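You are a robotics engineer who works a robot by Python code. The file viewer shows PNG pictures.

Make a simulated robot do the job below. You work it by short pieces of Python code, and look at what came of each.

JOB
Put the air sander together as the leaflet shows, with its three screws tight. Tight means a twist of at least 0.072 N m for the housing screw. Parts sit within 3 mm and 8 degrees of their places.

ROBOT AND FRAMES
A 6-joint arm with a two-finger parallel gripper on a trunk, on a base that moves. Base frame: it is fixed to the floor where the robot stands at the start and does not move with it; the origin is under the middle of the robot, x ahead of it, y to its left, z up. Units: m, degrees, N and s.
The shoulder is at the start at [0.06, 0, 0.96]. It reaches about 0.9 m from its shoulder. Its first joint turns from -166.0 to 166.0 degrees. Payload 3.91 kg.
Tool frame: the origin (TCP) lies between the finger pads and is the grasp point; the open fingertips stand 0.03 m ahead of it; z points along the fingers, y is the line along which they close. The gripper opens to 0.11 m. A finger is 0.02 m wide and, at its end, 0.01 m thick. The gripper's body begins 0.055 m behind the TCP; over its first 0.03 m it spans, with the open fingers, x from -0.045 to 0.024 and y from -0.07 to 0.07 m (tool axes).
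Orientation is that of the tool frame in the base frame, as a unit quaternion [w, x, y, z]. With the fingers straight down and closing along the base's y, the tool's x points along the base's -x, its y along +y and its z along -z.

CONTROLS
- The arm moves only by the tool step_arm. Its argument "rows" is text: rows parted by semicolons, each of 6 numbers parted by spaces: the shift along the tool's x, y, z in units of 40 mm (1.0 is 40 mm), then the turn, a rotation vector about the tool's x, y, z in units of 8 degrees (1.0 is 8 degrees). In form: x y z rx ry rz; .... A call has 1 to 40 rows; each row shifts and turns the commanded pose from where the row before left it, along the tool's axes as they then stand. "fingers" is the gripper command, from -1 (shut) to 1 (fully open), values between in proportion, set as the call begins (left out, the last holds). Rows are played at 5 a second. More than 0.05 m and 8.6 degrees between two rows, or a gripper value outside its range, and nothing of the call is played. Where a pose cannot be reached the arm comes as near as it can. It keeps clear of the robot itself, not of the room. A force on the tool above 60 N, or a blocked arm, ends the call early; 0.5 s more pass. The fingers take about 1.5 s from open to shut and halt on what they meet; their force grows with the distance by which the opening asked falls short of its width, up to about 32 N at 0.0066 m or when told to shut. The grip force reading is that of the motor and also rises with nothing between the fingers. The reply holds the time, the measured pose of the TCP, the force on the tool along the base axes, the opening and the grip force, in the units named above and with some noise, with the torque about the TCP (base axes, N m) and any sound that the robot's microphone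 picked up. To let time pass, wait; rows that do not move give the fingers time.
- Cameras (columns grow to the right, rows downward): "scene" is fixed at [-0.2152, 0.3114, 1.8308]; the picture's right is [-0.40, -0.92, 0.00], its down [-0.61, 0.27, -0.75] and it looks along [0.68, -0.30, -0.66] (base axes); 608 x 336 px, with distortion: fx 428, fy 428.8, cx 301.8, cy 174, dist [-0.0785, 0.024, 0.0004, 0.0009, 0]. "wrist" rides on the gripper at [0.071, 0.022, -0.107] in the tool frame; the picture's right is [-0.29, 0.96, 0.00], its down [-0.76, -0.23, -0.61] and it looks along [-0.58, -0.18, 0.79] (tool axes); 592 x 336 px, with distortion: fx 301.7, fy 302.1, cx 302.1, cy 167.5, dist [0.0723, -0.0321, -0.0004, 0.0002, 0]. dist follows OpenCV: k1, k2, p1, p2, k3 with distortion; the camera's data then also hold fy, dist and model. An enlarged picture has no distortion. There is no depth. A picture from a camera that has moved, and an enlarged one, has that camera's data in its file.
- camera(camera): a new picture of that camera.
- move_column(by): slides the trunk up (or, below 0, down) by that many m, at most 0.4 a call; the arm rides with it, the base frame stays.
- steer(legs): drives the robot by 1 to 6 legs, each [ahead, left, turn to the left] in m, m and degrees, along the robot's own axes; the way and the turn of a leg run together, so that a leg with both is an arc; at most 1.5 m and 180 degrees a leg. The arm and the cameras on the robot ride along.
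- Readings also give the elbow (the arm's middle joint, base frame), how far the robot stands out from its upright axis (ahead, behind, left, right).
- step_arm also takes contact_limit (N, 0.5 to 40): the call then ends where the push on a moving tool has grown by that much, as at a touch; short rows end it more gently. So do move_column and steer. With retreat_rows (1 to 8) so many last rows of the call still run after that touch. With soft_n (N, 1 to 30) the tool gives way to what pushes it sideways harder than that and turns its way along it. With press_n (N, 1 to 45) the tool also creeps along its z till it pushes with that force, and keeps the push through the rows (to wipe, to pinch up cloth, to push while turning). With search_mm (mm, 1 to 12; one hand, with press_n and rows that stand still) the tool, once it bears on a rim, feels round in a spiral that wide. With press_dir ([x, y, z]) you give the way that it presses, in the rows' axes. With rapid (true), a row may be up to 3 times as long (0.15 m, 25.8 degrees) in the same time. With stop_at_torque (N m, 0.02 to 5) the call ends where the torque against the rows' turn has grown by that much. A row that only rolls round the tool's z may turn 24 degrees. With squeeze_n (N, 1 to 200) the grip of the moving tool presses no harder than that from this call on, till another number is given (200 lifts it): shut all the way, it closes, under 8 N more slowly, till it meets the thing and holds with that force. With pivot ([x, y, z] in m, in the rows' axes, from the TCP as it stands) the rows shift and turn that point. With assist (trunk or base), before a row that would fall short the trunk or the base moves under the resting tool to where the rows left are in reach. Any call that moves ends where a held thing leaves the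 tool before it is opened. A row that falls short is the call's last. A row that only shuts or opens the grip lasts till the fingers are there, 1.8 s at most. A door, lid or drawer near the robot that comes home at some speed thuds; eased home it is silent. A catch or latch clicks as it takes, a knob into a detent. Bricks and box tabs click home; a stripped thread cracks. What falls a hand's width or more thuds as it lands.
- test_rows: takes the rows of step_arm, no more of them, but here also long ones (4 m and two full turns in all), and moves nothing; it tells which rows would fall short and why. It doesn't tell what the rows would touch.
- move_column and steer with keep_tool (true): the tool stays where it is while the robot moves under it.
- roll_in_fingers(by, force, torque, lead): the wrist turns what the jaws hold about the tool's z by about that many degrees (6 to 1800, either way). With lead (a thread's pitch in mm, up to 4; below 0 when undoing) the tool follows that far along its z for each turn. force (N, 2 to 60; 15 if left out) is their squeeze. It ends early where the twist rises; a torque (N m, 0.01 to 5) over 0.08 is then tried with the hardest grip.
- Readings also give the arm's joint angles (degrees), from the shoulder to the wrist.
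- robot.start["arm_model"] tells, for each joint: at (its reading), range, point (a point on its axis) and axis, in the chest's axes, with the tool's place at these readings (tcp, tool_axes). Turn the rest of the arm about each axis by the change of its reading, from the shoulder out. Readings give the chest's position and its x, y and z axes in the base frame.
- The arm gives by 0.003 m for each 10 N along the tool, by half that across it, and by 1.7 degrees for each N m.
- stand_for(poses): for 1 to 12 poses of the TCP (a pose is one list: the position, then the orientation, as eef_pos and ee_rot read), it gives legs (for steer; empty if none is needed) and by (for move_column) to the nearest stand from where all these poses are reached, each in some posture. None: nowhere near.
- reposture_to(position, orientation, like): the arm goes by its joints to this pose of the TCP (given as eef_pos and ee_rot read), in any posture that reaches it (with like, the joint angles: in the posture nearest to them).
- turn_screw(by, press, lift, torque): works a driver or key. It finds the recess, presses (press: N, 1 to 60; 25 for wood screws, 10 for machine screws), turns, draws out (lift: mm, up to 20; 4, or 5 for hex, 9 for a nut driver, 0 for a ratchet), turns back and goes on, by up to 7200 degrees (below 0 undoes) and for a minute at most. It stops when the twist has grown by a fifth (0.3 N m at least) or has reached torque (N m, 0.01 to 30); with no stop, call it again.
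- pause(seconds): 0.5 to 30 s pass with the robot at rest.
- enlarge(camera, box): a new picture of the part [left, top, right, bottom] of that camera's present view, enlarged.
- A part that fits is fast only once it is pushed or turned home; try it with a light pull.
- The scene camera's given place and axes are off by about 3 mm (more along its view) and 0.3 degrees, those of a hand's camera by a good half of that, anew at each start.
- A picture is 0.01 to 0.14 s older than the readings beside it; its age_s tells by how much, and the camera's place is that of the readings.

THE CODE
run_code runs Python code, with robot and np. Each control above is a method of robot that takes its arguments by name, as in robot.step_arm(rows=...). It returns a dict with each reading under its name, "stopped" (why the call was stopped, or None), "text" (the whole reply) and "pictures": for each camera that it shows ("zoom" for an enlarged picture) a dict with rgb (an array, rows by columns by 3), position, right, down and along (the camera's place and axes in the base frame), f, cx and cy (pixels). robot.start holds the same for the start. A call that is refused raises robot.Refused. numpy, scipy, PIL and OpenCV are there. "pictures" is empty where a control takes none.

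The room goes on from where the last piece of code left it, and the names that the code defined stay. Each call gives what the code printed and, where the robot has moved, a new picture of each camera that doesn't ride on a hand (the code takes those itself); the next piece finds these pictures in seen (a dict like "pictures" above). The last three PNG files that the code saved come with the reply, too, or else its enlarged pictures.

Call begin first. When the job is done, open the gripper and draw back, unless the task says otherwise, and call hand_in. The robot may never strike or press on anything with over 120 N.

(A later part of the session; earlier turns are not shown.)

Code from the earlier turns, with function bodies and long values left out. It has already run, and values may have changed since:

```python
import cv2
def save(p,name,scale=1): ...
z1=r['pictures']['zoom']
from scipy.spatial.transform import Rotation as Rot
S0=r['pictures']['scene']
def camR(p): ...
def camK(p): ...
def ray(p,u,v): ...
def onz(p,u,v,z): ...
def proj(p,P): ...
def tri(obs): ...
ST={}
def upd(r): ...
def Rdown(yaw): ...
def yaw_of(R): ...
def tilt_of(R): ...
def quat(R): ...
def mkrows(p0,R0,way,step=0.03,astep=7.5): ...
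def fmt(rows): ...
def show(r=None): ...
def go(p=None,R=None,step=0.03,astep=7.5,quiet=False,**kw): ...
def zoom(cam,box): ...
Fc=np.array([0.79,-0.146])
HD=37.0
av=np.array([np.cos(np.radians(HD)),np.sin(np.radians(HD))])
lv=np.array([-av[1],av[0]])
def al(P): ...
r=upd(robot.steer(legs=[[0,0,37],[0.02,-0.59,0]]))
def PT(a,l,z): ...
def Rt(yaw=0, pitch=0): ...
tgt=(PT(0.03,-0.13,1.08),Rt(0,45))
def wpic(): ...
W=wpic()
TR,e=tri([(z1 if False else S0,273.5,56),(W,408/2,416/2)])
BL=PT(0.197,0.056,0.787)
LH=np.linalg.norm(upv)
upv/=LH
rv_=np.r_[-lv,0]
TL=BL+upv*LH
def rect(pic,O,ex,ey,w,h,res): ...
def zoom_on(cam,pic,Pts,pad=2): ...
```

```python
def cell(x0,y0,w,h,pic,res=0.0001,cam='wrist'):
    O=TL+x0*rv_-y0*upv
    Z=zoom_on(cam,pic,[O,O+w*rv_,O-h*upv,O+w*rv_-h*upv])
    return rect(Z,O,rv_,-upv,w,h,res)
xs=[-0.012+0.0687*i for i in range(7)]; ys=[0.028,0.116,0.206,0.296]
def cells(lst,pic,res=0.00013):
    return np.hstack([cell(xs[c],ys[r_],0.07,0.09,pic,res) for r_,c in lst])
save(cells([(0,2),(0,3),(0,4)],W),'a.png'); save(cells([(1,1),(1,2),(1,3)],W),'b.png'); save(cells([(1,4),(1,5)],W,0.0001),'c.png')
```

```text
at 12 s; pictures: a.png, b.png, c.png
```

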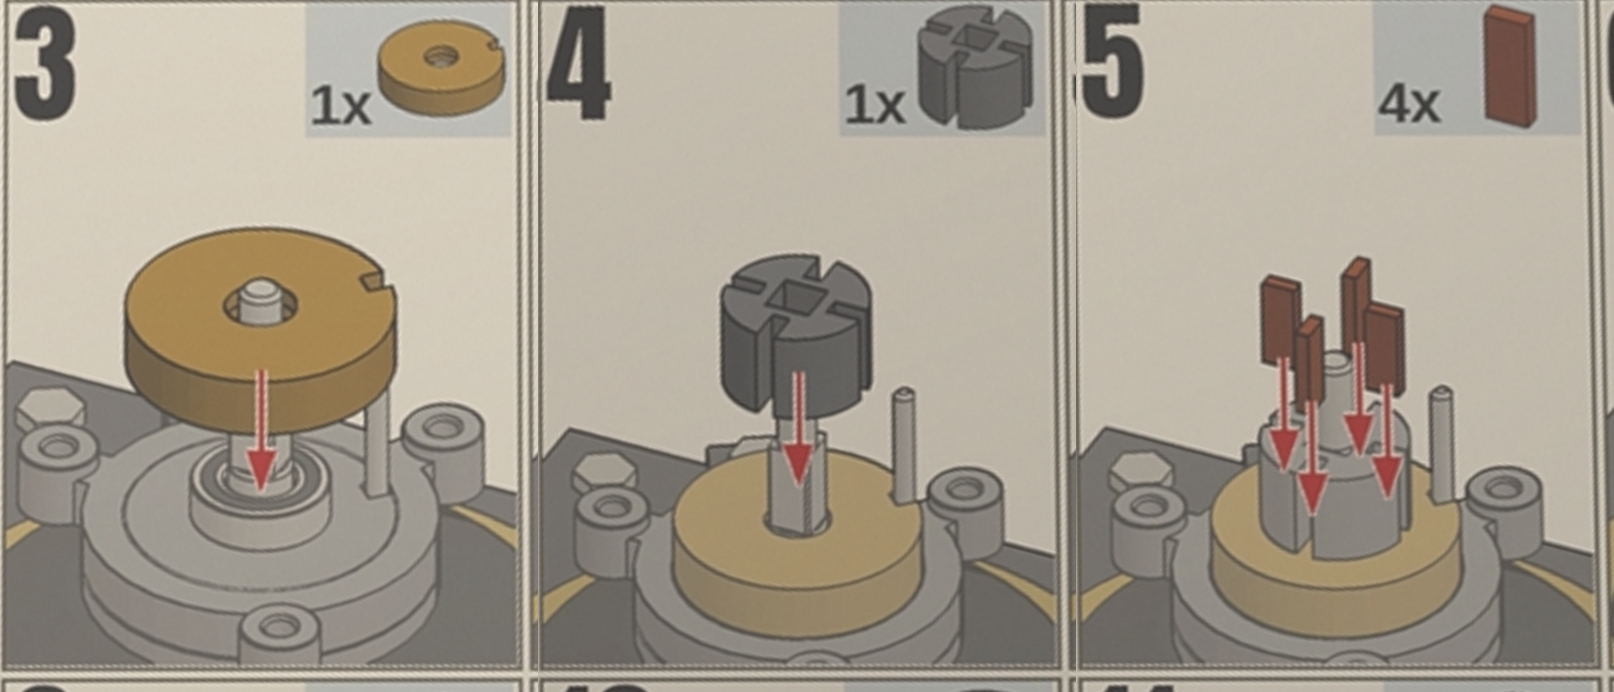

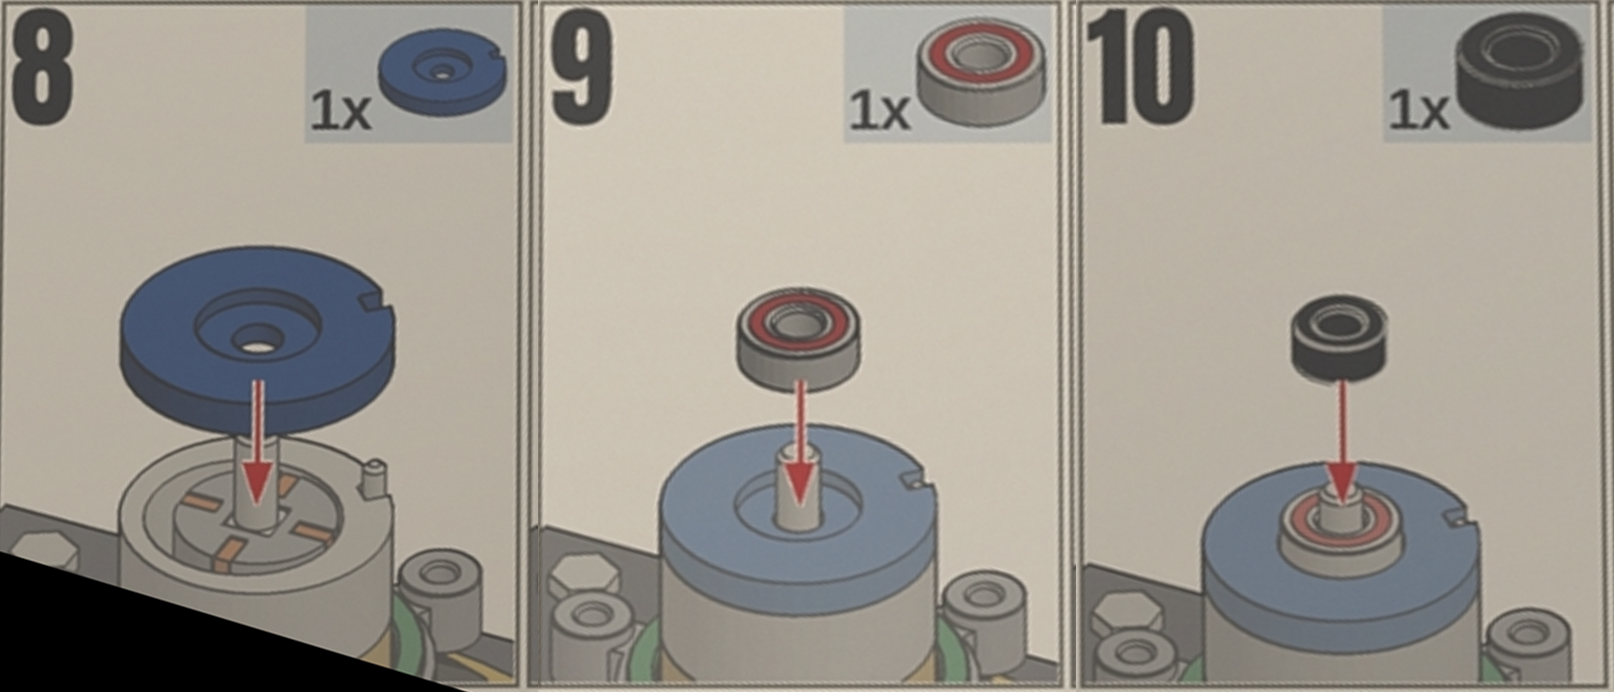

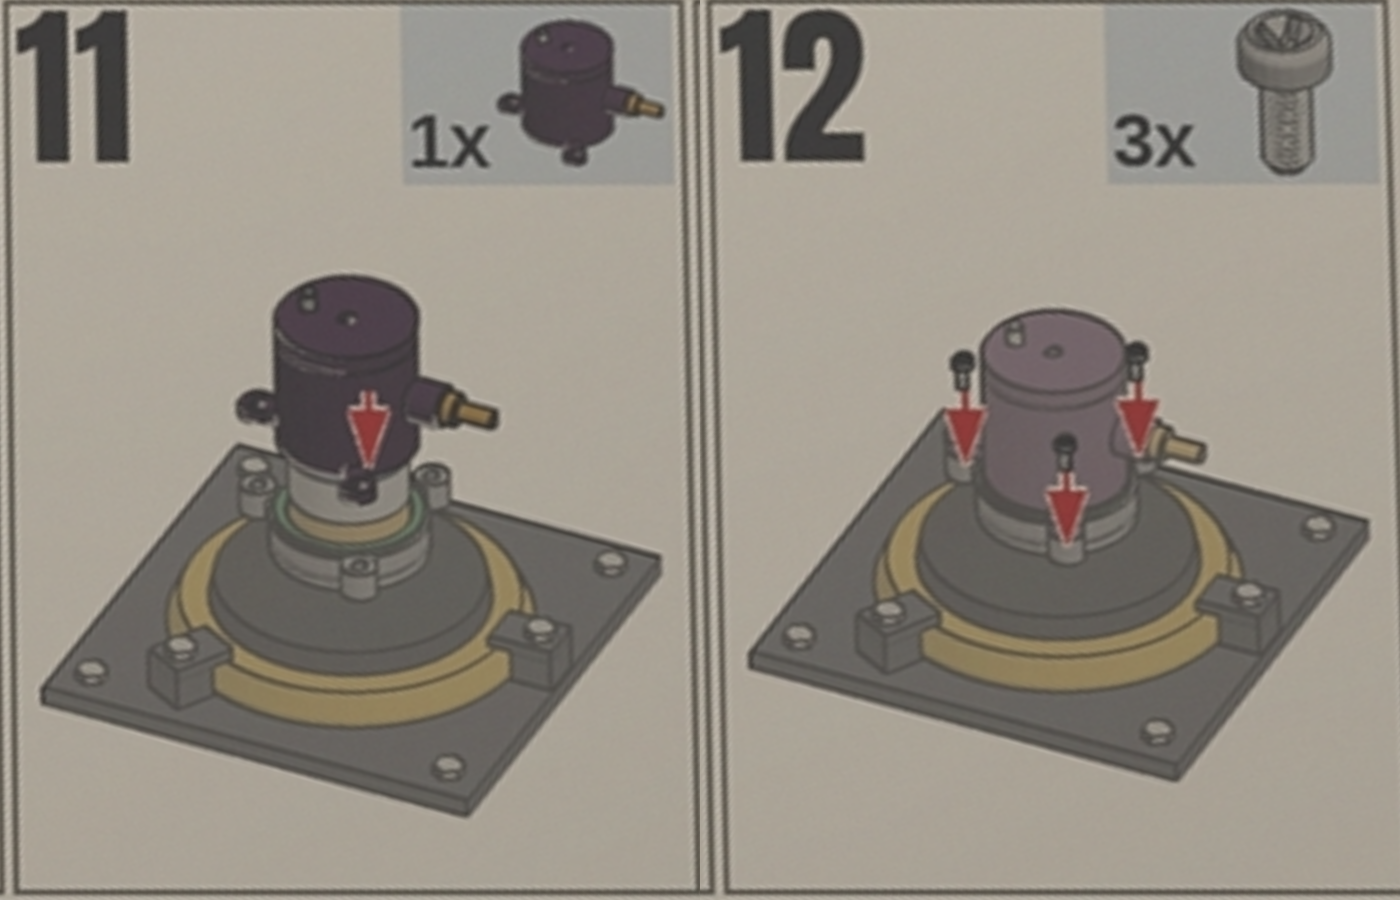

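```python
go(PT(0.02,-0.02,1.10),Rt(0,45)); W=wpic()
A=cells([(0,0),(0,1)],W,0.0001); save(A,'a.png')
B=cells([(1,0)],W)
go(PT(0.02,-0.22,1.10),Rt(0,45)); W=wpic()
B=np.hstack([cells([(0,5)],W),B]); save(B,'b.png')
go(PT(0.02,-0.10,1.0),Rt(0,40)); W=wpic()
save(cells([(2,0),(2,1),(2,2)],W),'c.png')
```

```text
p [ 0.8155 -0.148   1.0993] yaw 37.07 tilt [38.66 30.89] F [-0.6, -0.2, -1.1] M [-0.03, 0.01, -0.02] w 0.1098 gf 0.0 stop None
p [ 0.939  -0.3125  1.0989] yaw 37.10 tilt [38.59 31.14] F [0.4, 0.5, 0.3] M [0.01, -0.05, -0.04] w 0.1098 gf 0.0 stop None
p [ 0.8661 -0.2125  1.0003] yaw 36.67 tilt [34.06 27.01] F [0.5, 0.1, -1.1] M [0.0, 0.0, 0.0] w 0.1098 gf 0.0 stop None
at 16 s; pictures: scene, a.png, b.png, c.png
```

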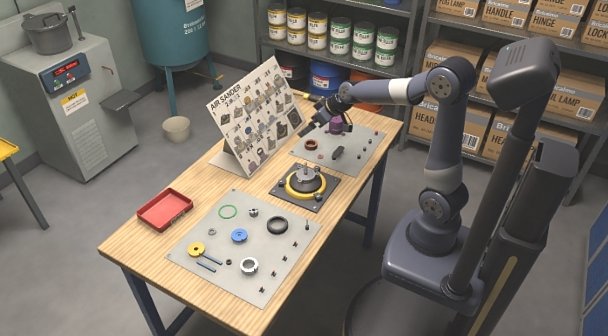

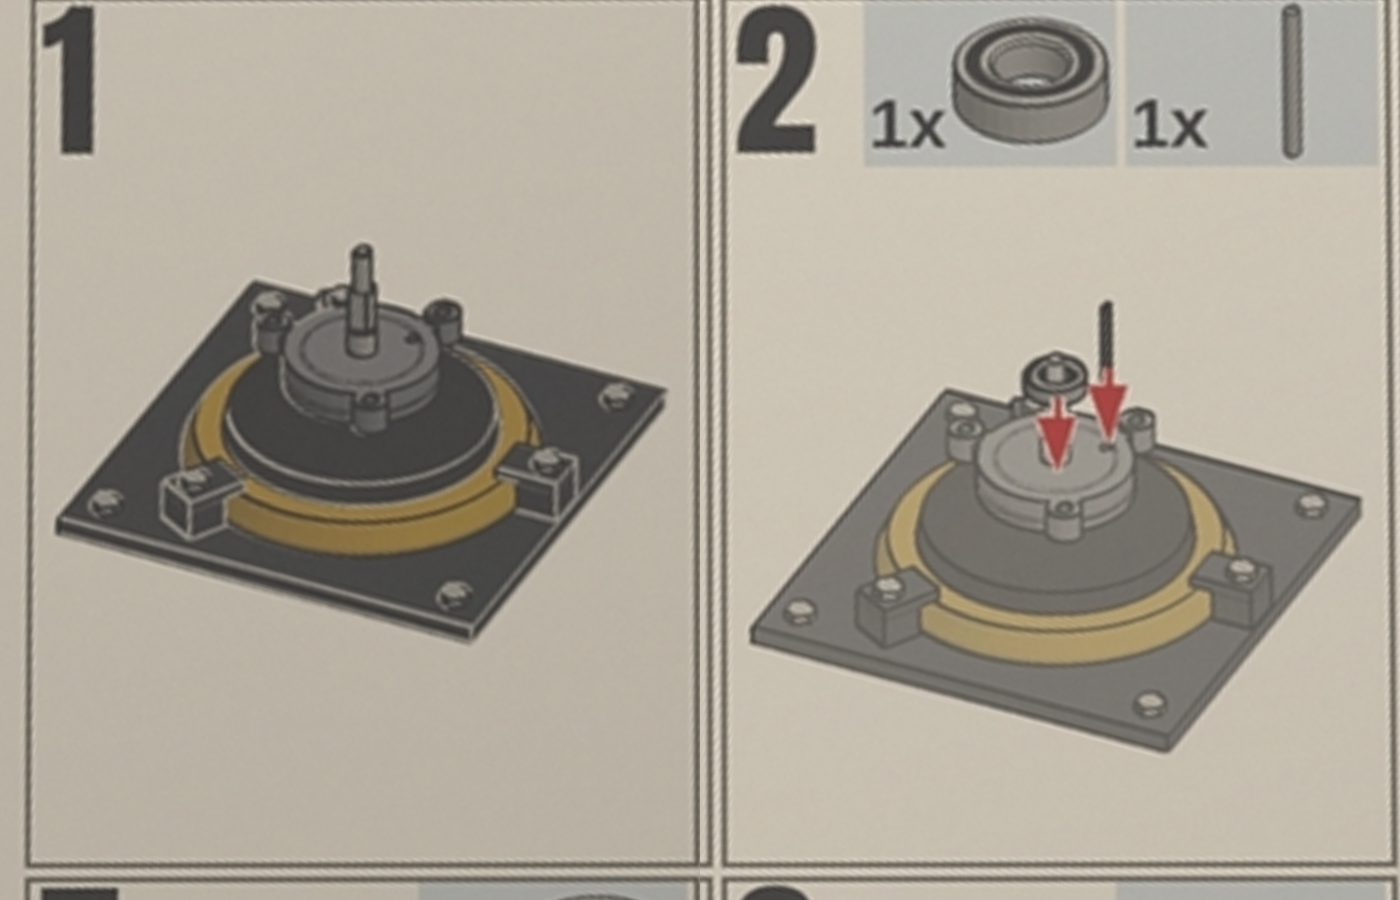

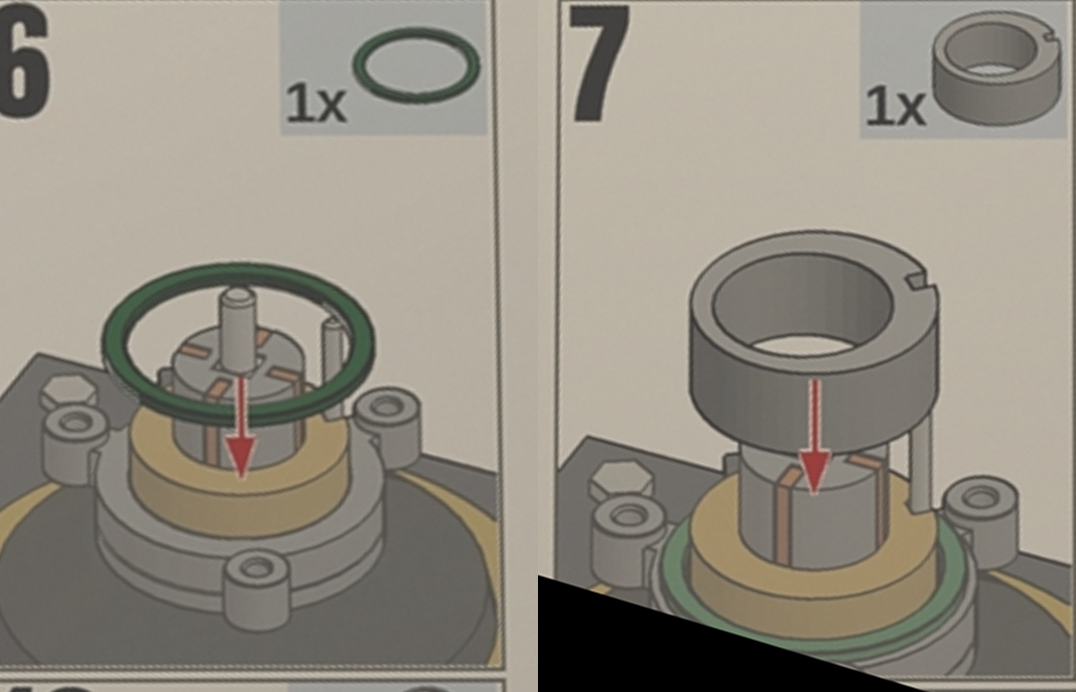

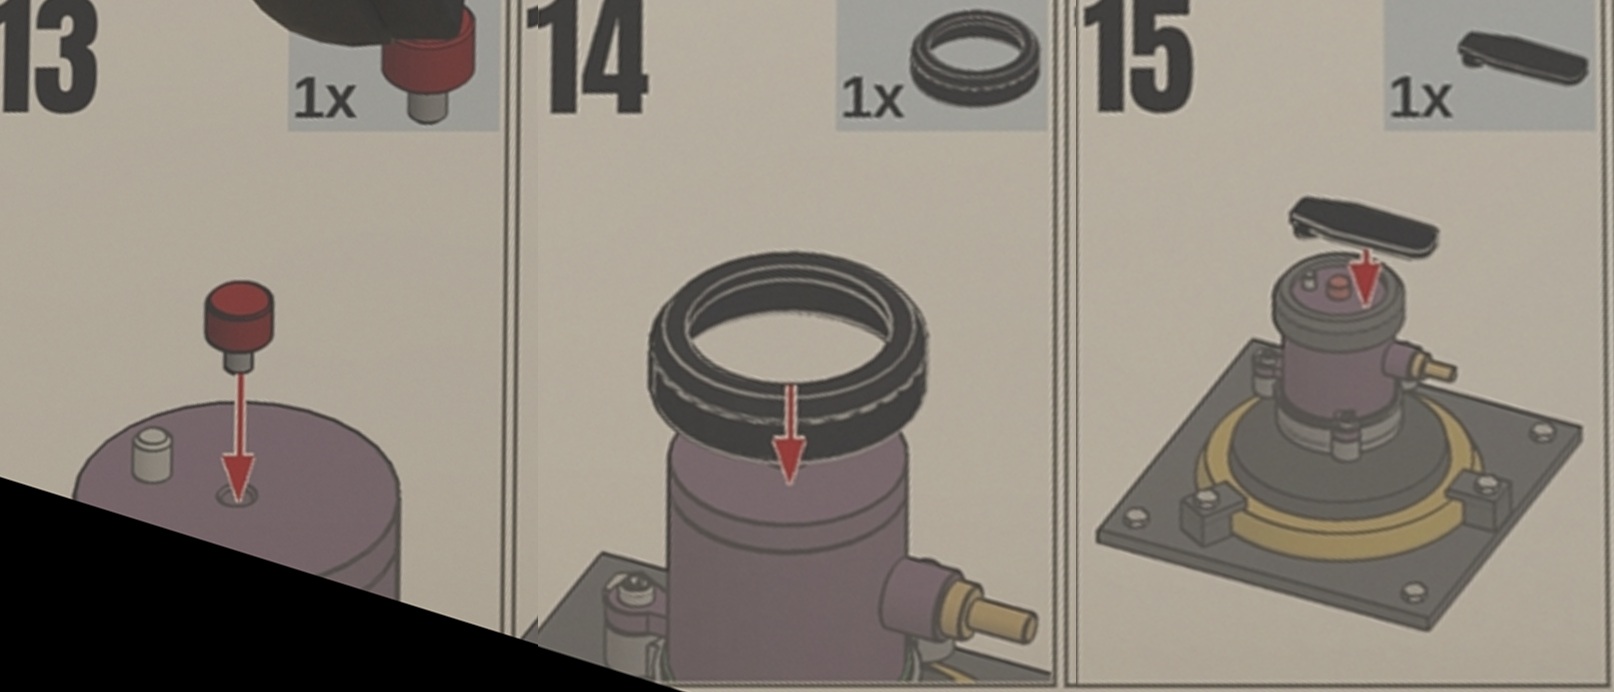

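```python
go(PT(0.02,-0.22,0.99),Rt(0,38)); W=wpic()
save(cell(0.194,0.206,0.104,0.09,W,0.0001),'a.png'); save(cell(0.298,0.206,0.104,0.09,W,0.0001),'b.png')
go(PT(0.06,-0.42,1.05),Rt(0,25)); W=wpic(); save(W,'c.png',2)
```

```text
p [ 0.9398 -0.3108  0.9883] yaw 37.00 tilt [31.57 25.23] F [-0.5, 0.6, 0.1] M [0.0, 0.02, 0.0] w 0.1098 gf 0.1 stop None
p [ 1.0895 -0.4447  1.0515] yaw 37.35 tilt [20.64 15.62] F [0.5, -0.7, 0.0] M [0.02, 0.02, -0.02] w 0.1098 gf 0.1 stop None
at 21 s; pictures: scene, a.png, b.png, c.png
```

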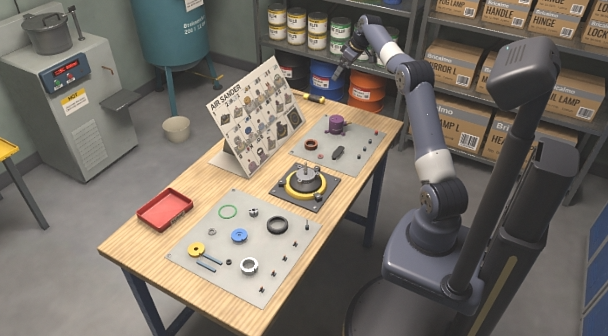

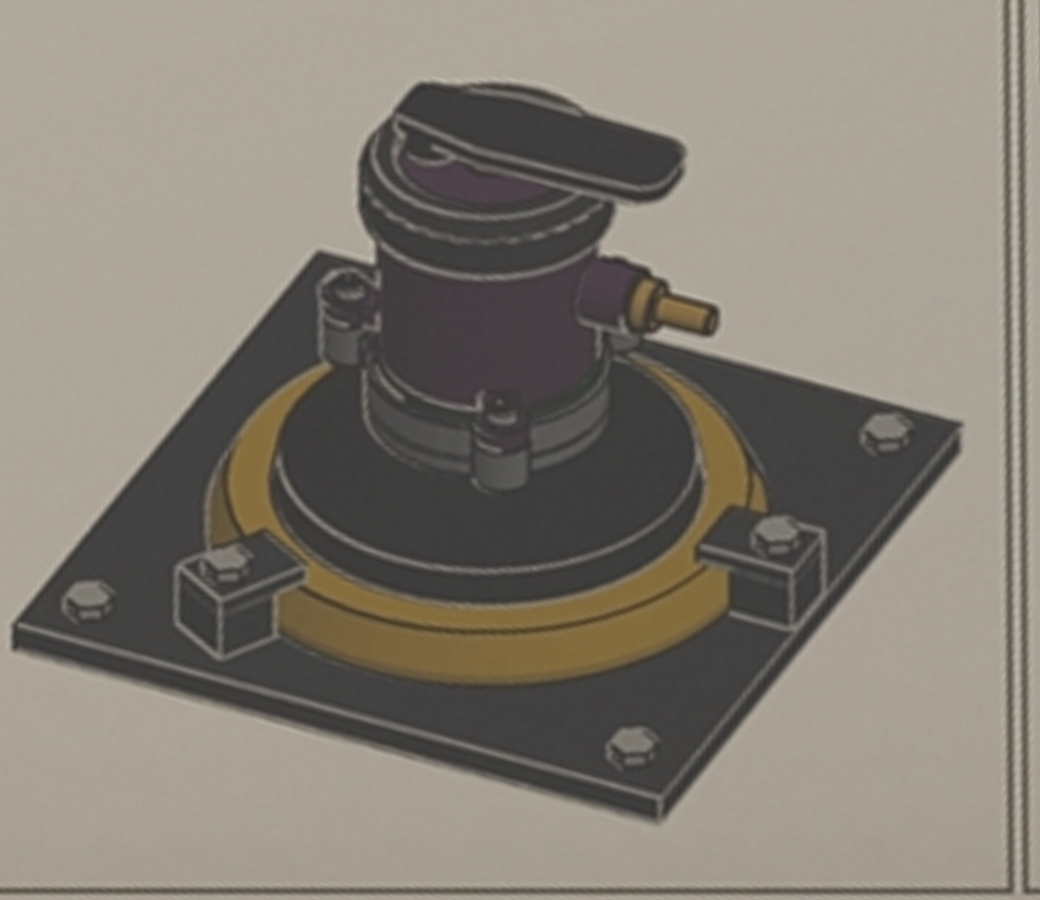

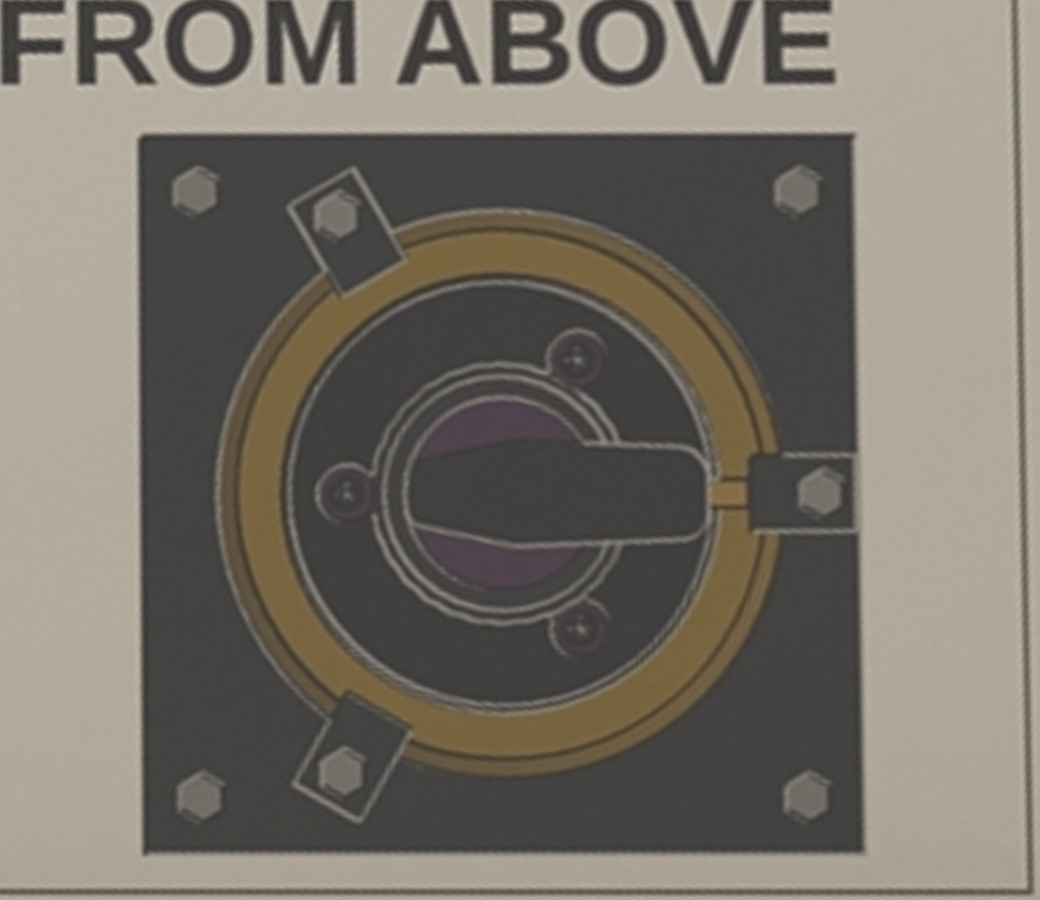

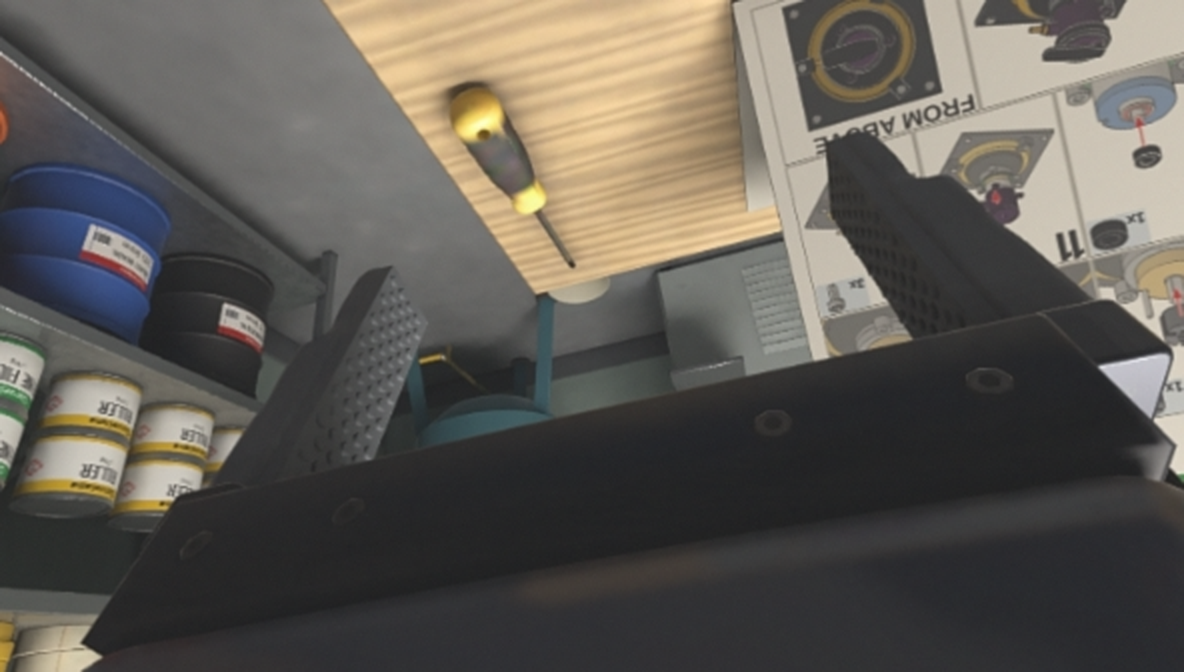

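```python
def zat(P,half=None,cam='wrist',pic=None,wpx=100):
    # enlarged picture centred on 3D point P; wpx = width of box in source px
    pic=pic or (wpic() if cam=='wrist' else S0)
    u,v=proj(pic,P)[0]; H,Wd=pic['rgb'].shape[:2]; w=wpx;h=wpx*H/Wd
    u=np.clip(u,w/2,Wd-w/2); v=np.clip(v,h/2,H-h/2)
    Z=zoom(cam,[u-w/2,v-h/2,u+w/2,v+h/2]); Z['cam']=cam
    Z['tp']=ST['p'].copy(); Z['tR']=ST['R'].copy()
    return Z
def settle(t=0.5):
    return upd(robot.pause(seconds=t))
go(PT(0.0,-0.2,1.05),Rt(0,0))
views=[]
for yaw in [0,-80,80]:
    go(PT(0.0,0,0.97),Rt(yaw,0)); settle(); show()
    views.append(zat(PT(0,0,0.86),wpx=160))
for v,n in zip(views,'abc'): save(v,n+'.png',2)
print({k:v for k,v in views[0].items() if k!='rgb'},views[0]['rgb'].shape)
```

```text
p [ 0.9092 -0.3042  1.05  ] yaw 36.72 tilt [0.07 0.14] F [-0.2, 0.0, -0.3] M [0.0, -0.02, -0.04] w 0.1098 gf 0.0 stop None
p [ 0.7918 -0.1483  0.972 ] yaw 36.72 tilt [-0.07  0.22] F [-0.8, 0.1, -0.1] M [0.03, -0.03, 0.02] w 0.1098 gf 0.1 stop None
p [ 0.7917 -0.1482  0.9721] yaw 36.72 tilt [-0.07  0.22] F [0.1, 0.4, 0.0] M [0.0, -0.03, 0.02] w 0.1098 gf 0.1 stop None
p [ 0.7909 -0.1441  0.9702] yaw -42.56 tilt [ 0.05 -0.51] F [-0.1, -1.2, 0.0] M [-0.01, -0.02, 0.02] w 0.1098 gf 0.2 stop None
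p [ 0.791  -0.1442  0.9703] yaw -42.45 tilt [-0.02 -0.36] F [-0.1, 0.1, 0.1] M [0.01, -0.02, 0.04] w 0.1098 gf 0.1 stop None
p [ 0.7889 -0.1455  0.9701] yaw 117.07 tilt [ 0.08 -0.32] F [1.6, 0.3, 0.1] M [0.0, 0.03, 0.03] w 0.1098 gf 0.0 stop None
p [ 0.789  -0.1455  0.9701] yaw 117.07 tilt [-0.02 -0.26] F [0.3, 1.1, -0.6] M [-0.02, 0.02, -0.03] w 0.1098 gf 0.0 stop None
{'position': array([ 0.7217, -0.1723,  1.0794]), 'right': array([-0.3411,  0.94  ,  0.0029]), 'down': array([0.7471, 0.2692, 0.6078]), 'along': array([ 0.5704,  0.2095, -0.7941]), 'f': 1125.2, 'cx': 292.6, 'cy': 552.9, 'age_s': 0.085, 'cam': 'wrist', 'tp': array([ 0.7917, -0.1482,  0.9721]), 'tR': array([[-0.8015, -0.598 , -0.0013],
       [-0.598 ,  0.8015,  0.0038],
       [-0.0013,  0.0038, -1.    ]])} (335, 592, 3)
at 34 s; pictures: scene, a.png, b.png, c.png
```

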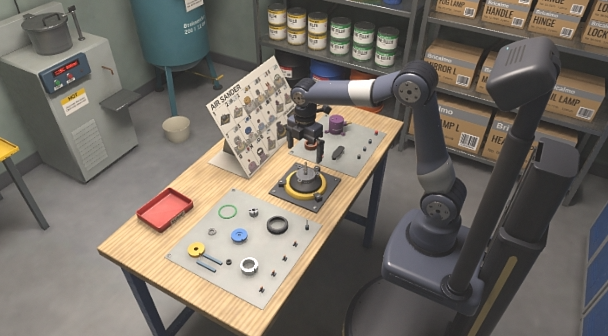

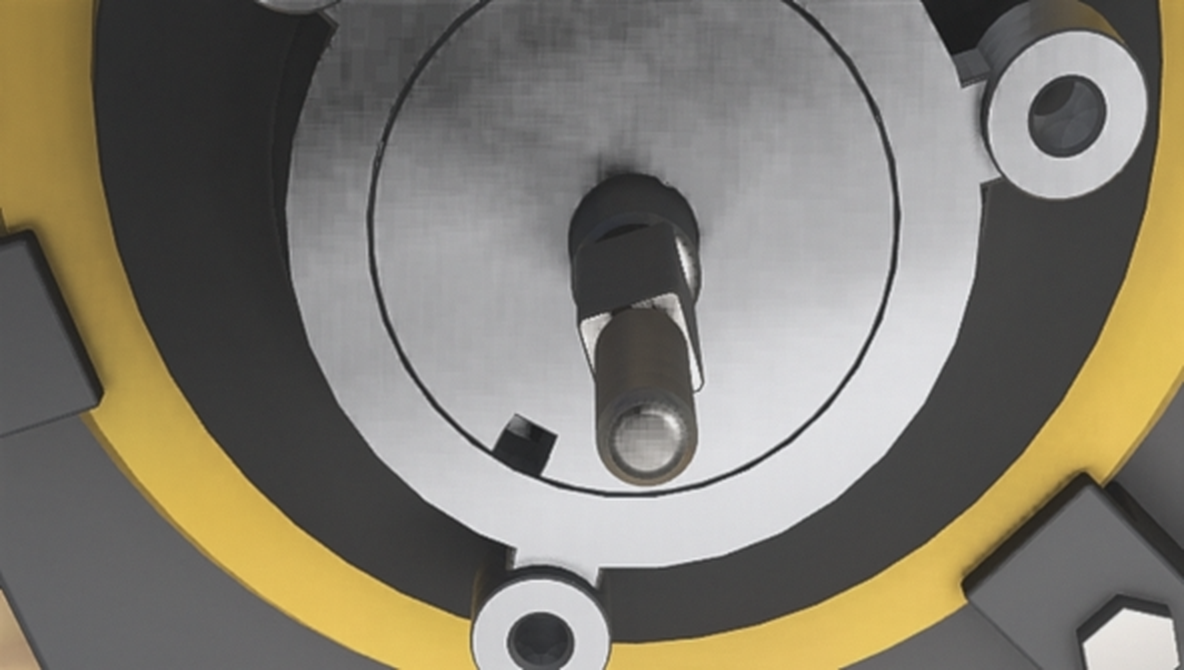

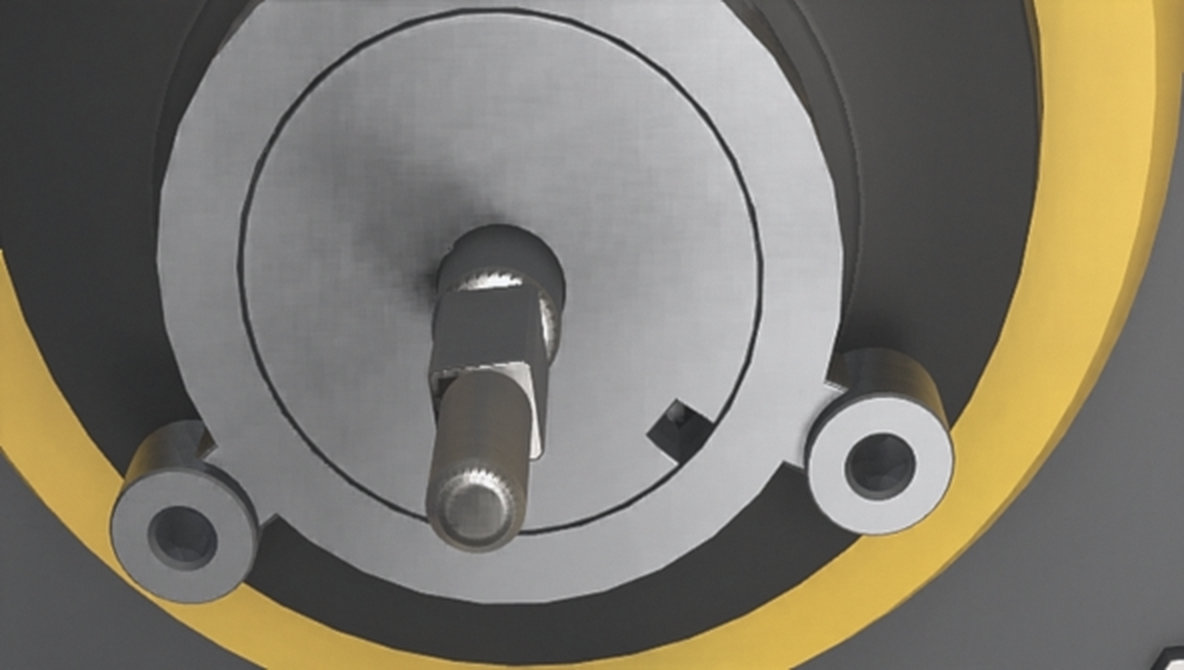

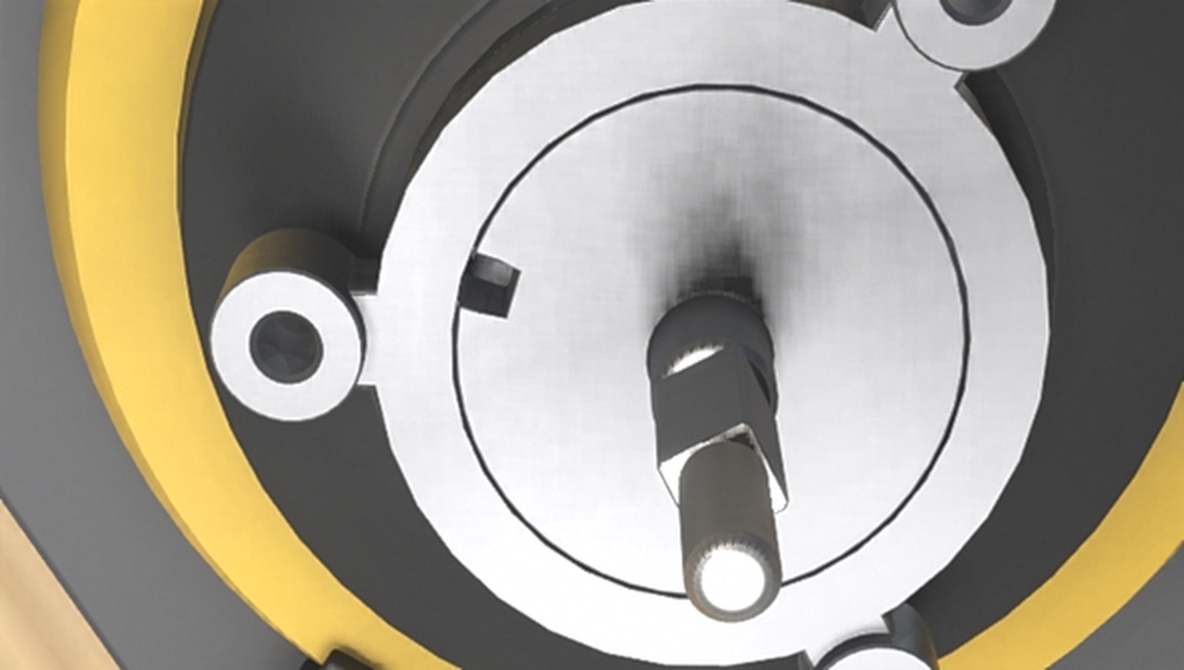

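```python
tp,tR=PT(0.0,0,0.97),Rt(0,0)
go(tp,tR,quiet=True)
def err(tp,tR): return ((ST['p']-tp)*1000).round(2),np.degrees(Rot.from_matrix(ST['R']@tR.T).as_rotvec()).round(2)
print(err(tp,tR))
for i in range(3):
    upd(robot.step_arm(rows='0 0 0 0 0 0')); print('zero',err(tp,tR),ST['r']['clock'])
for i in range(5):
    go(tp,tR,quiet=True); print('corr',err(tp,tR),ST['r']['clock'])
for d in [0.3,0.3,0.3,0.3,-0.3,-0.3,-0.3,-0.3,-0.3,-0.3]:
    upd(robot.step_arm(rows='0 %f 0 0 0 0'%(d/40))); print(d,err(tp,tR),ST['r']['clock'])
```

```text
(array([ 0.6, -0.2,  0.5]), array([ 0.25, -0.04, -0.42]))
zero (array([ 0.7, -0.1,  0. ]), array([ 0.25, -0.04, -0.38])) 37.1
zero (array([ 0.6, -0.2,  0. ]), array([ 0.25, -0.04, -0.38])) 37.4
zero (array([ 0.7, -0.2,  0.1]), array([ 0.25, -0.04, -0.38])) 37.7
corr (array([ 0.1, -1.5, -0.2]), array([ 0.04, -0.11,  0.09])) 38.2
corr (array([-1. ,  1.2, -1.6]), array([ 0.18, -0.18,  0.09])) 38.7
corr (array([ 0.5, -0.5,  1.6]), array([-0.33,  0.25,  0.2 ])) 39.3
corr (array([-0.6,  1.4, -1.7]), array([ 0.11,  0.04, -0.53])) 40.0
corr (array([ 1.9, -1. ,  1. ]), array([0.11, 0.04, 0.2 ])) 40.5
0.3 (array([ 1.8, -1.1,  1.3]), array([0.22, 0.07, 0.09])) 41.1
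0.3 (array([ 1.8, -1.1,  1.4]), array([0.22, 0.07, 0.09])) 41.4
0.3 (array([-1. , -1.1,  1.4]), array([0.11, 0.04, 0.09])) 41.9
0.3 (array([-0.9, -1.2,  1.4]), array([0.22, 0.07, 0.09])) 42.2
-0.3 (array([-0.9, -1.2,  1.4]), array([0.22, 0.07, 0.09])) 42.5
-0.3 (array([-1. , -1.4,  0.9]), array([0.22, 0.07, 0.09])) 43.0
-0.3 (array([-0.4, -0.5,  1. ]), array([0.22, 0.07, 0.09])) 43.2
-0.3 (array([ 0.1, -0.8,  2.1]), array([0.22, 0.07, 0.09])) 43.6
-0.3 (array([ 1.8, -1.5,  0.1]), array([0.22, 0.07, 0.09])) 44.1
-0.3 (array([ 1.8, -1.5,  0.1]), array([0.22, 0.07, 0.09])) 44.3
at 44 s; pictures: scene
```

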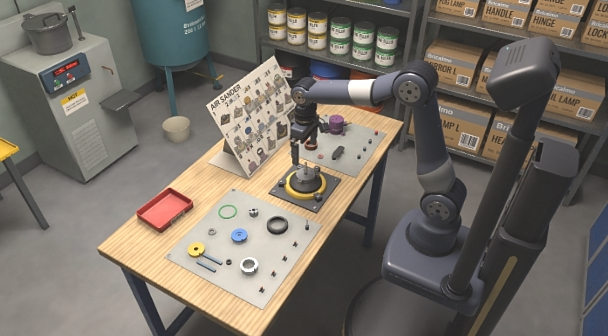

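```python
def eal(tp,tR):
    d=(ST['p']-tp)*1000; return np.array([d[:2]@av,d[:2]@lv,d[2]]).round(2),np.degrees(Rot.from_matrix(ST['R']@tR.T).as_rotvec()).round(2), ST['r']['joint angles'], ST['r']['chest position'],ST['r']['clock']
for i in range(4):
    settle(1); print('pause',*eal(tp,tR))
for i in range(5):
    upd(robot.step_arm(rows='0 0 -0.5 0 0 0')); print('up  ',*eal(tp,tR))
    upd(robot.step_arm(rows='0 0 0.25 0 0 0;0 0 0.25 0 0 0')); print('down',*eal(tp,tR))
for i in range(12):
    upd(robot.step_arm(rows='0 0 0.0125 0 0 0')); print('dz',*eal(tp,tR))
```

```text
pause [ 0.53 -2.28  0.1 ] [0.22 0.07 0.09] [-0.2, 28.3, 0.0, 77.1, 0.1, 74.6, -0.3] [0.3726, -0.4612, 0.9601] 45.3
pause [ 0.53 -2.28  0.1 ] [0.22 0.07 0.09] [-0.2, 28.3, 0.0, 77.1, 0.1, 74.5, -0.3] [0.3726, -0.4612, 0.9601] 46.3
pause [ 0.53 -2.28  0.1 ] [0.22 0.07 0.09] [-0.2, 28.3, 0.0, 77.1, 0.1, 74.5, -0.3] [0.3726, -0.4612, 0.9601] 47.3
pause [ 0.53 -2.28  0.1 ] [0.22 0.07 0.09] [-0.2, 28.3, 0.0, 77.1, 0.1, 74.5, -0.3] [0.3726, -0.4612, 0.9601] 48.3
up   [-1.55 -2.72 20.  ] [0.22 0.07 0.09] [0.0, 27.2, 0.0, 75.1, 0.1, 77.6, -0.4] [0.3726, -0.4612, 0.9601] 49.0
down [-0.7 -2.1  0. ] [0.22 0.07 0.09] [0.0, 28.3, 0.0, 77.2, 0.1, 74.6, -0.4] [0.3726, -0.4611, 0.9601] 49.8
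up   [-1.23 -2.46 20.9 ] [0.22 0.07 0.09] [0.0, 27.2, 0.0, 75.1, 0.1, 77.6, -0.4] [0.3725, -0.4612, 0.9601] 50.3
down [-0.96 -0.78  1.2 ] [0.22 0.07 0.09] [-0.1, 28.2, 0.0, 77.3, 0.1, 74.5, -0.3] [0.3726, -0.4612, 0.9601] 51.2
up   [-1.34 -1.12 21.9 ] [0.22 0.07 0.09] [-0.1, 27.1, 0.0, 75.2, 0.1, 77.7, -0.3] [0.3725, -0.4612, 0.9601] 51.7
down [-0.4 -1.2  1.6] [0.22 0.07 0.09] [-0.2, 28.2, 0.0, 77.1, 0.1, 74.7, -0.2] [0.3726, -0.4612, 0.9601] 52.6
up   [-0.76 -0.68 21.  ] [0.22 0.07 0.09] [-0.2, 27.2, 0.0, 75.1, 0.1, 77.7, -0.2] [0.3725, -0.4612, 0.9601] 53.1
down [ 0.1 -0.2  2.1] [0.22 0.07 0.09] [-0.1, 28.3, 0.0, 77.0, 0.1, 74.7, -0.3] [0.3726, -0.4612, 0.9601] 53.9
up   [ 0.7 -0.4 22.2] [0.22 0.07 0.09] [-0.1, 27.2, 0.0, 74.9, 0.1, 77.8, -0.3] [0.3726, -0.4612, 0.9601] 54.6
down [-1.02 -1.86  1.  ] [0.22 0.07 0.09] [-0.1, 28.2, 0.0, 77.1, 0.1, 74.7, -0.3] [0.3726, -0.4612, 0.9601] 55.4
dz [-0.46 -0.28  1.  ] [0.22 0.07 0.09] [-0.2, 28.3, 0.0, 77.0, 0.1, 74.6, -0.3] [0.3726, -0.4611, 0.9601] 55.9
dz [ 0.3 -1.6  1.3] [0.22 0.07 0.09] [-0.2, 28.3, 0.0, 77.1, 0.1, 74.5, -0.3] [0.3726, -0.4612, 0.9601] 56.4
dz [ 0.48 -1.36  1.2 ] [0.22 0.07 0.09] [-0.1, 28.3, 0.0, 77.2, 0.1, 74.4, -0.3] [0.3726, -0.4612, 0.9601] 56.9
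dz [ 0.42 -1.44  1.1 ] [0.22 0.07 0.09] [-0.1, 28.3, 0.0, 77.2, 0.1, 74.4, -0.3] [0.3726, -0.4612, 0.9601] 57.1
dz [-0.04 -1.22 -0.2 ] [0.22 0.07 0.09] [-0.2, 28.5, 0.0, 77.2, 0.1, 74.3, -0.2] [0.3726, -0.4611, 0.9601] 57.7
dz [-0.82 -1.26 -1.2 ] [ 0.25 -0.04  0.09] [-0.1, 28.3, 0.0, 77.4, 0.1, 74.1, -0.3] [0.3726, -0.4612, 0.9601] 58.2
dz [-1.02 -1.36 -1.6 ] [0.22 0.07 0.09] [-0.1, 28.3, 0.0, 77.5, 0.1, 74.1, -0.3] [0.3726, -0.4612, 0.9601] 58.7
dz [-0.6 -0.8 -2.1] [0.22 0.07 0.09] [-0.1, 28.4, 0.0, 77.5, 0.1, 74.0, -0.3] [0.3726, -0.4612, 0.9601] 59.2
dz [-0.78 -1.54 -3.5 ] [0.22 0.07 0.09] [-0.2, 28.6, 0.0, 77.5, 0.1, 73.9, -0.2] [0.3726, -0.4611, 0.9601] 59.5
dz [-0.92 -1.56 -3.9 ] [0.22 0.07 0.09] [-0.2, 28.6, 0.0, 77.5, 0.1, 73.8, -0.2] [0.3726, -0.4612, 0.9601] 60.0
dz [ 0.02 -1.14 -4.5 ] [0.22 0.07 0.09] [-0.2, 28.6, 0.0, 77.7, 0.1, 73.7, -0.3] [0.3726, -0.4612, 0.9601] 60.5
dz [-0.06 -1.08 -4.6 ] [0.22 0.07 0.09] [-0.2, 28.6, 0.0, 77.7, 0.1, 73.7, -0.3] [0.3726, -0.4612, 0.9601] 60.7
at 61 s; pictures: scene
```

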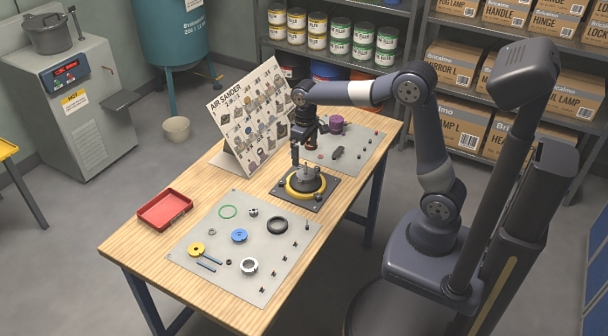

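```python
for by in [0.02,-0.005,-0.005,-0.002,-0.001,-0.0005,-0.0005,0.01]:
    try:
        r=upd(robot.move_column(by=by)); print(by,*eal(tp,tR),r['stopped'])
    except Exception as e: print(by,e)
for by in [-0.005,-0.005,0.004]:
    r=upd(robot.move_column(by=by,contact_limit=3)); print('cl',by,*eal(tp,tR),r['stopped'])
print(r['text'])
for i in range(3):
    r=upd(robot.step_arm(rows='0 0 0.05 0 0 0',contact_limit=3)); print('step cl',*eal(tp,tR),r['stopped'])
for i in range(3):
    r=upd(robot.step_arm(rows='0 0 0 0 0 0',press_n=2)); print('press',*eal(tp,tR),r['stopped'])
print(r['text'])
```

```text
0.02 [-0.32 -1.26 14.7 ] [0.22 0.07 0.09] [-0.2, 28.6, 0.0, 77.5, 0.1, 73.8, -0.2] [0.3731, -0.4615, 0.9788] 61.6 None
-0.005 [-0.18 -1.24 10.4 ] [0.11 0.04 0.09] [-0.2, 28.6, 0.0, 77.6, 0.1, 73.7, -0.2] [0.3738, -0.4612, 0.9753] 62.4 None
-0.005 [ 0.22 -0.54  6.2 ] [0.22 0.07 0.09] [-0.2, 28.6, 0.0, 77.7, 0.1, 73.6, -0.2] [0.3728, -0.4615, 0.9709] 63.1 None
-0.002 [-1.13 -2.66  3.9 ] [0.22 0.07 0.09] [-0.2, 28.6, 0.0, 77.7, 0.1, 73.7, -0.2] [0.3724, -0.4606, 0.9681] 63.8 None
-0.001 [0.44 0.42 2.5 ] [0.22 0.07 0.09] [-0.2, 28.8, 0.0, 77.7, 0.1, 73.5, -0.2] [0.3724, -0.4605, 0.9682] 64.4 None
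-0.0005 [0.3 0.4 2.5] [0.22 0.07 0.09] [-0.2, 28.8, 0.0, 77.7, 0.1, 73.4, -0.2] [0.3724, -0.4606, 0.9682] 64.8 None
-0.0005 [0.16 0.38 2.  ] [0.22 0.07 0.09] [-0.2, 28.8, 0.0, 77.8, 0.1, 73.3, -0.2] [0.3724, -0.4606, 0.9682] 65.3 None
0.01 [-0.02 -0.36 11.2 ] [ 0.25 -0.04  0.09] [-0.2, 28.6, 0.0, 77.6, 0.1, 73.8, -0.2] [0.372, -0.4603, 0.9737] 65.9 None
cl -0.005 [-0.02 -1.36  7.  ] [0.22 0.07 0.09] [-0.2, 28.7, 0.0, 77.6, 0.1, 73.6, -0.2] [0.3733, -0.4615, 0.9705] 67.0 None
cl -0.005 [-0.32 -0.76  1.5 ] [0.22 0.07 0.09] [-0.2, 28.7, 0.0, 77.7, 0.1, 73.5, -0.2] [0.3728, -0.4606, 0.9666] 67.7 None
cl 0.004 [-0.66 -1.88  5.5 ] [0.22 0.07 0.09] [-0.2, 28.4, 0.0, 77.4, 0.1, 74.1, -0.2] [0.3728, -0.4607, 0.967] 68.7 None
clock: 68.7
eef_pos: [0.7906, -0.1479, 0.9755]
ee_rot: [0.0, -0.318, 0.948, 0.002]
wrist_force: [-0.5, 0.4, -0.4]
moment: [-0.01, -0.01, 0.01]
grip_width: 0.1098
gripper_force: 0.2
joint angles: [-0.2, 28.4, 0.0, 77.4, 0.1, 74.1, -0.2]
elbow: [0.5386, -0.3362, 1.301]
trunk travel left (down, up): [-0.41, 0.18]
robot x, y, heading: [0.3738, -0.459, 36.5]
stands out: [0.568, 0.296, 0.296, 0.296]
chest position: [0.3728, -0.4607, 0.967]
chest axes: [[0.8014, 0.5982, -0.0007], [-0.5982, 0.8014, -0.0005], [0.0003, 0.0008, 1.0]]
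step cl [-1.08 -0.44  3.1 ] [0.22 0.07 0.09] [-0.1, 28.5, 0.0, 77.6, 0.1, 73.8, -0.3] [0.3728, -0.4607, 0.967] 69.3 None
step cl [ 1.4 -0.8  1.6] [0.22 0.07 0.09] [-0.2, 28.7, 0.0, 77.6, 0.1, 73.6, -0.2] [0.3728, -0.4606, 0.967] 69.8 None
step cl [-0.54 -0.72 -2.  ] [0.22 0.07 0.09] [-0.2, 28.9, 0.0, 78.0, 0.1, 73.1, -0.2] [0.3728, -0.4606, 0.967] 70.4 None
press [-0.46 -0.78 -2.  ] [0.22 0.07 0.09] [-0.2, 28.9, 0.0, 78.0, 0.1, 73.1, -0.2] [0.3728, -0.4607, 0.967] 70.7 None
press [ 0.24 -0.68 -3.2 ] [0.22 0.07 0.09] [-0.2, 28.9, 0.0, 78.2, 0.1, 72.9, -0.3] [0.3728, -0.4607, 0.967] 71.4 None
press [-0.42 -1.56 -2.3 ] [0.22 0.07 0.09] [-0.2, 29.0, 0.0, 78.1, 0.1, 72.9, -0.2] [0.3728, -0.4606, 0.967] 71.9 None
clock: 71.9
eef_pos: [0.7906, -0.1475, 0.9677]
ee_rot: [0.0, -0.318, 0.948, 0.002]
wrist_force: [-0.6, -0.4, -0.6]
moment: [0.02, 0.02, 0.01]
grip_width: 0.1098
gripper_force: 0.1
joint angles: [-0.2, 29.0, 0.0, 78.1, 0.1, 72.9, -0.2]
elbow: [0.5426, -0.3322, 1.3004]
joints allow a turn about the tool's z of: [170.0, -170.0]
trunk travel left (down, up): [-0.41, 0.18]
robot x, y, heading: [0.3738, -0.459, 36.5]
stands out: [0.569, 0.296, 0.296, 0.296]
chest position: [0.3728, -0.4606, 0.967]
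chest axes: [[0.8014, 0.5982, -0.0008], [-0.5982, 0.8014, -0.0005], [0.0003, 0.0008, 1.0]]
at 72 s; pictures: scene
```

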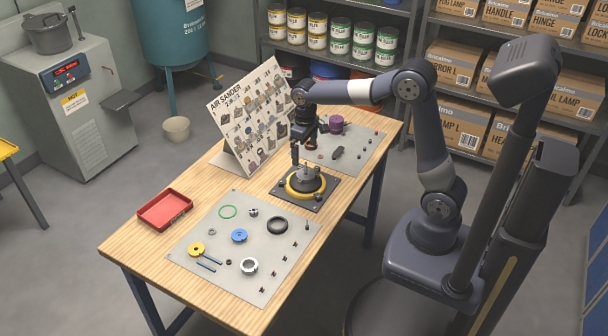

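```python
box=[250,50,350,106]
def gray(Z): return cv2.cvtColor(Z['rgb'],cv2.COLOR_RGB2GRAY).astype(np.float32)
def shift(A,B):
    wm=np.eye(2,3,dtype=np.float32)
    a=cv2.GaussianBlur(gray(A),(0,0),1.5);b=cv2.GaussianBlur(gray(B),(0,0),1.5)
    s,_=cv2.phaseCorrelate(a,b); wm[:,2]=s
    cc,wm=cv2.findTransformECC(a,b,wm,cv2.MOTION_TRANSLATION,(3,100,1e-6),None,1); return wm[:,2]
settle()
Z0=zoom('wrist',box); mmpx=0.235/Z0['f']*1000
def rep(t):
    settle(); Z=zoom('wrist',box); print(t,'img mm',(shift(Z0,Z)*mmpx).round(2),eal(tp,tR)[0],Z['position'],Z['along'])
rep('none')
for i in range(4):
    upd(robot.step_arm(rows='0 0 -0.5 0 0 0')); upd(robot.step_arm(rows='0 0 0.25 0 0 0;0 0 0.25 0 0 0')); rep('updown')
for d in [0.3,0.3,0.3,0.3,-0.3,-0.3,-0.3,-0.3]:
    upd(robot.step_arm(rows='0 %f 0 0 0 0'%(d/40))); rep('y %.1f'%d)
for d in [0.3,0.3,0.3,0.3,-0.3,-0.3,-0.3,-0.3]:
    upd(robot.step_arm(rows='%f 0 0 0 0 0'%(d/40))); rep('x %.1f'%d)
save(Z0,'a.png')
```

```text
none img mm [0.03 0.03] [-0.42 -1.56 -2.3 ] [ 0.7207 -0.1711  1.0737] [ 0.5688  0.2126 -0.7945]
updown img mm [0.41 1.17] [-1.92 -0.06 -2.2 ] [ 0.7193 -0.1719  1.0743] [ 0.5706  0.2106 -0.7937]
updown img mm [1.72 0.57] [-1.49 -2.64 -2.7 ] [ 0.72   -0.1723  1.0736] [ 0.5706  0.2114 -0.7935]
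updown img mm [1.41 0.65] [-0.32 -1.26 -3.5 ] [ 0.72   -0.172   1.0731] [ 0.5706  0.2114 -0.7935]
updown img mm [0.59 1.05] [-1.42 -2.06 -4.2 ] [ 0.7195 -0.1723  1.0729] [ 0.5694  0.2105 -0.7947]
y 0.3 img mm [-0.1   0.73] [ 0.5 -0.  -3.7] [ 0.7211 -0.1708  1.0718] [ 0.5698  0.2119 -0.794 ]
Traceback (most recent call last):
  File "code18", line 17, in <module>
    upd(robot.step_arm(rows='0 %f 0 0 0 0'%(d/40))); rep('y %.1f'%d)
                                                     ~~~^^^^^^^^^^^^
  File "code18", line 12, in rep
    settle(); Z=zoom('wrist',box); print(t,'img mm',(shift(Z0,Z)*mmpx).round(2),eal(tp,tR)[0],Z['position'],Z['along'])
                                                     ~~~~~^^^^^^
  File "code18", line 8, in shift
    cc,wm=cv2.findTransformECC(a,b,wm,cv2.MOTION_TRANSLATION,(3,100,1e-6),None,1); return wm[:,2]
          ~~~~~~~~~~~~~~~~~~~~^^^^^^^^^^^^^^^^^^^^^^^^^^^^^^^^^^^^^^^^^^^^^^^^^^^
cv2.error: OpenCV(4.12.0) /io/opencv/modules/video/src/ecc.cpp:589: error: (-7:Iterations do not converge) The algorithm stopped before its convergence. The correlation is going to be minimized. Images may be uncorrelated or non-overlapped in function 'findTransformECC'
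at 82 s; pictures: scene, 156_zoom.png, 159_zoom.png, 162_zoom.png
```

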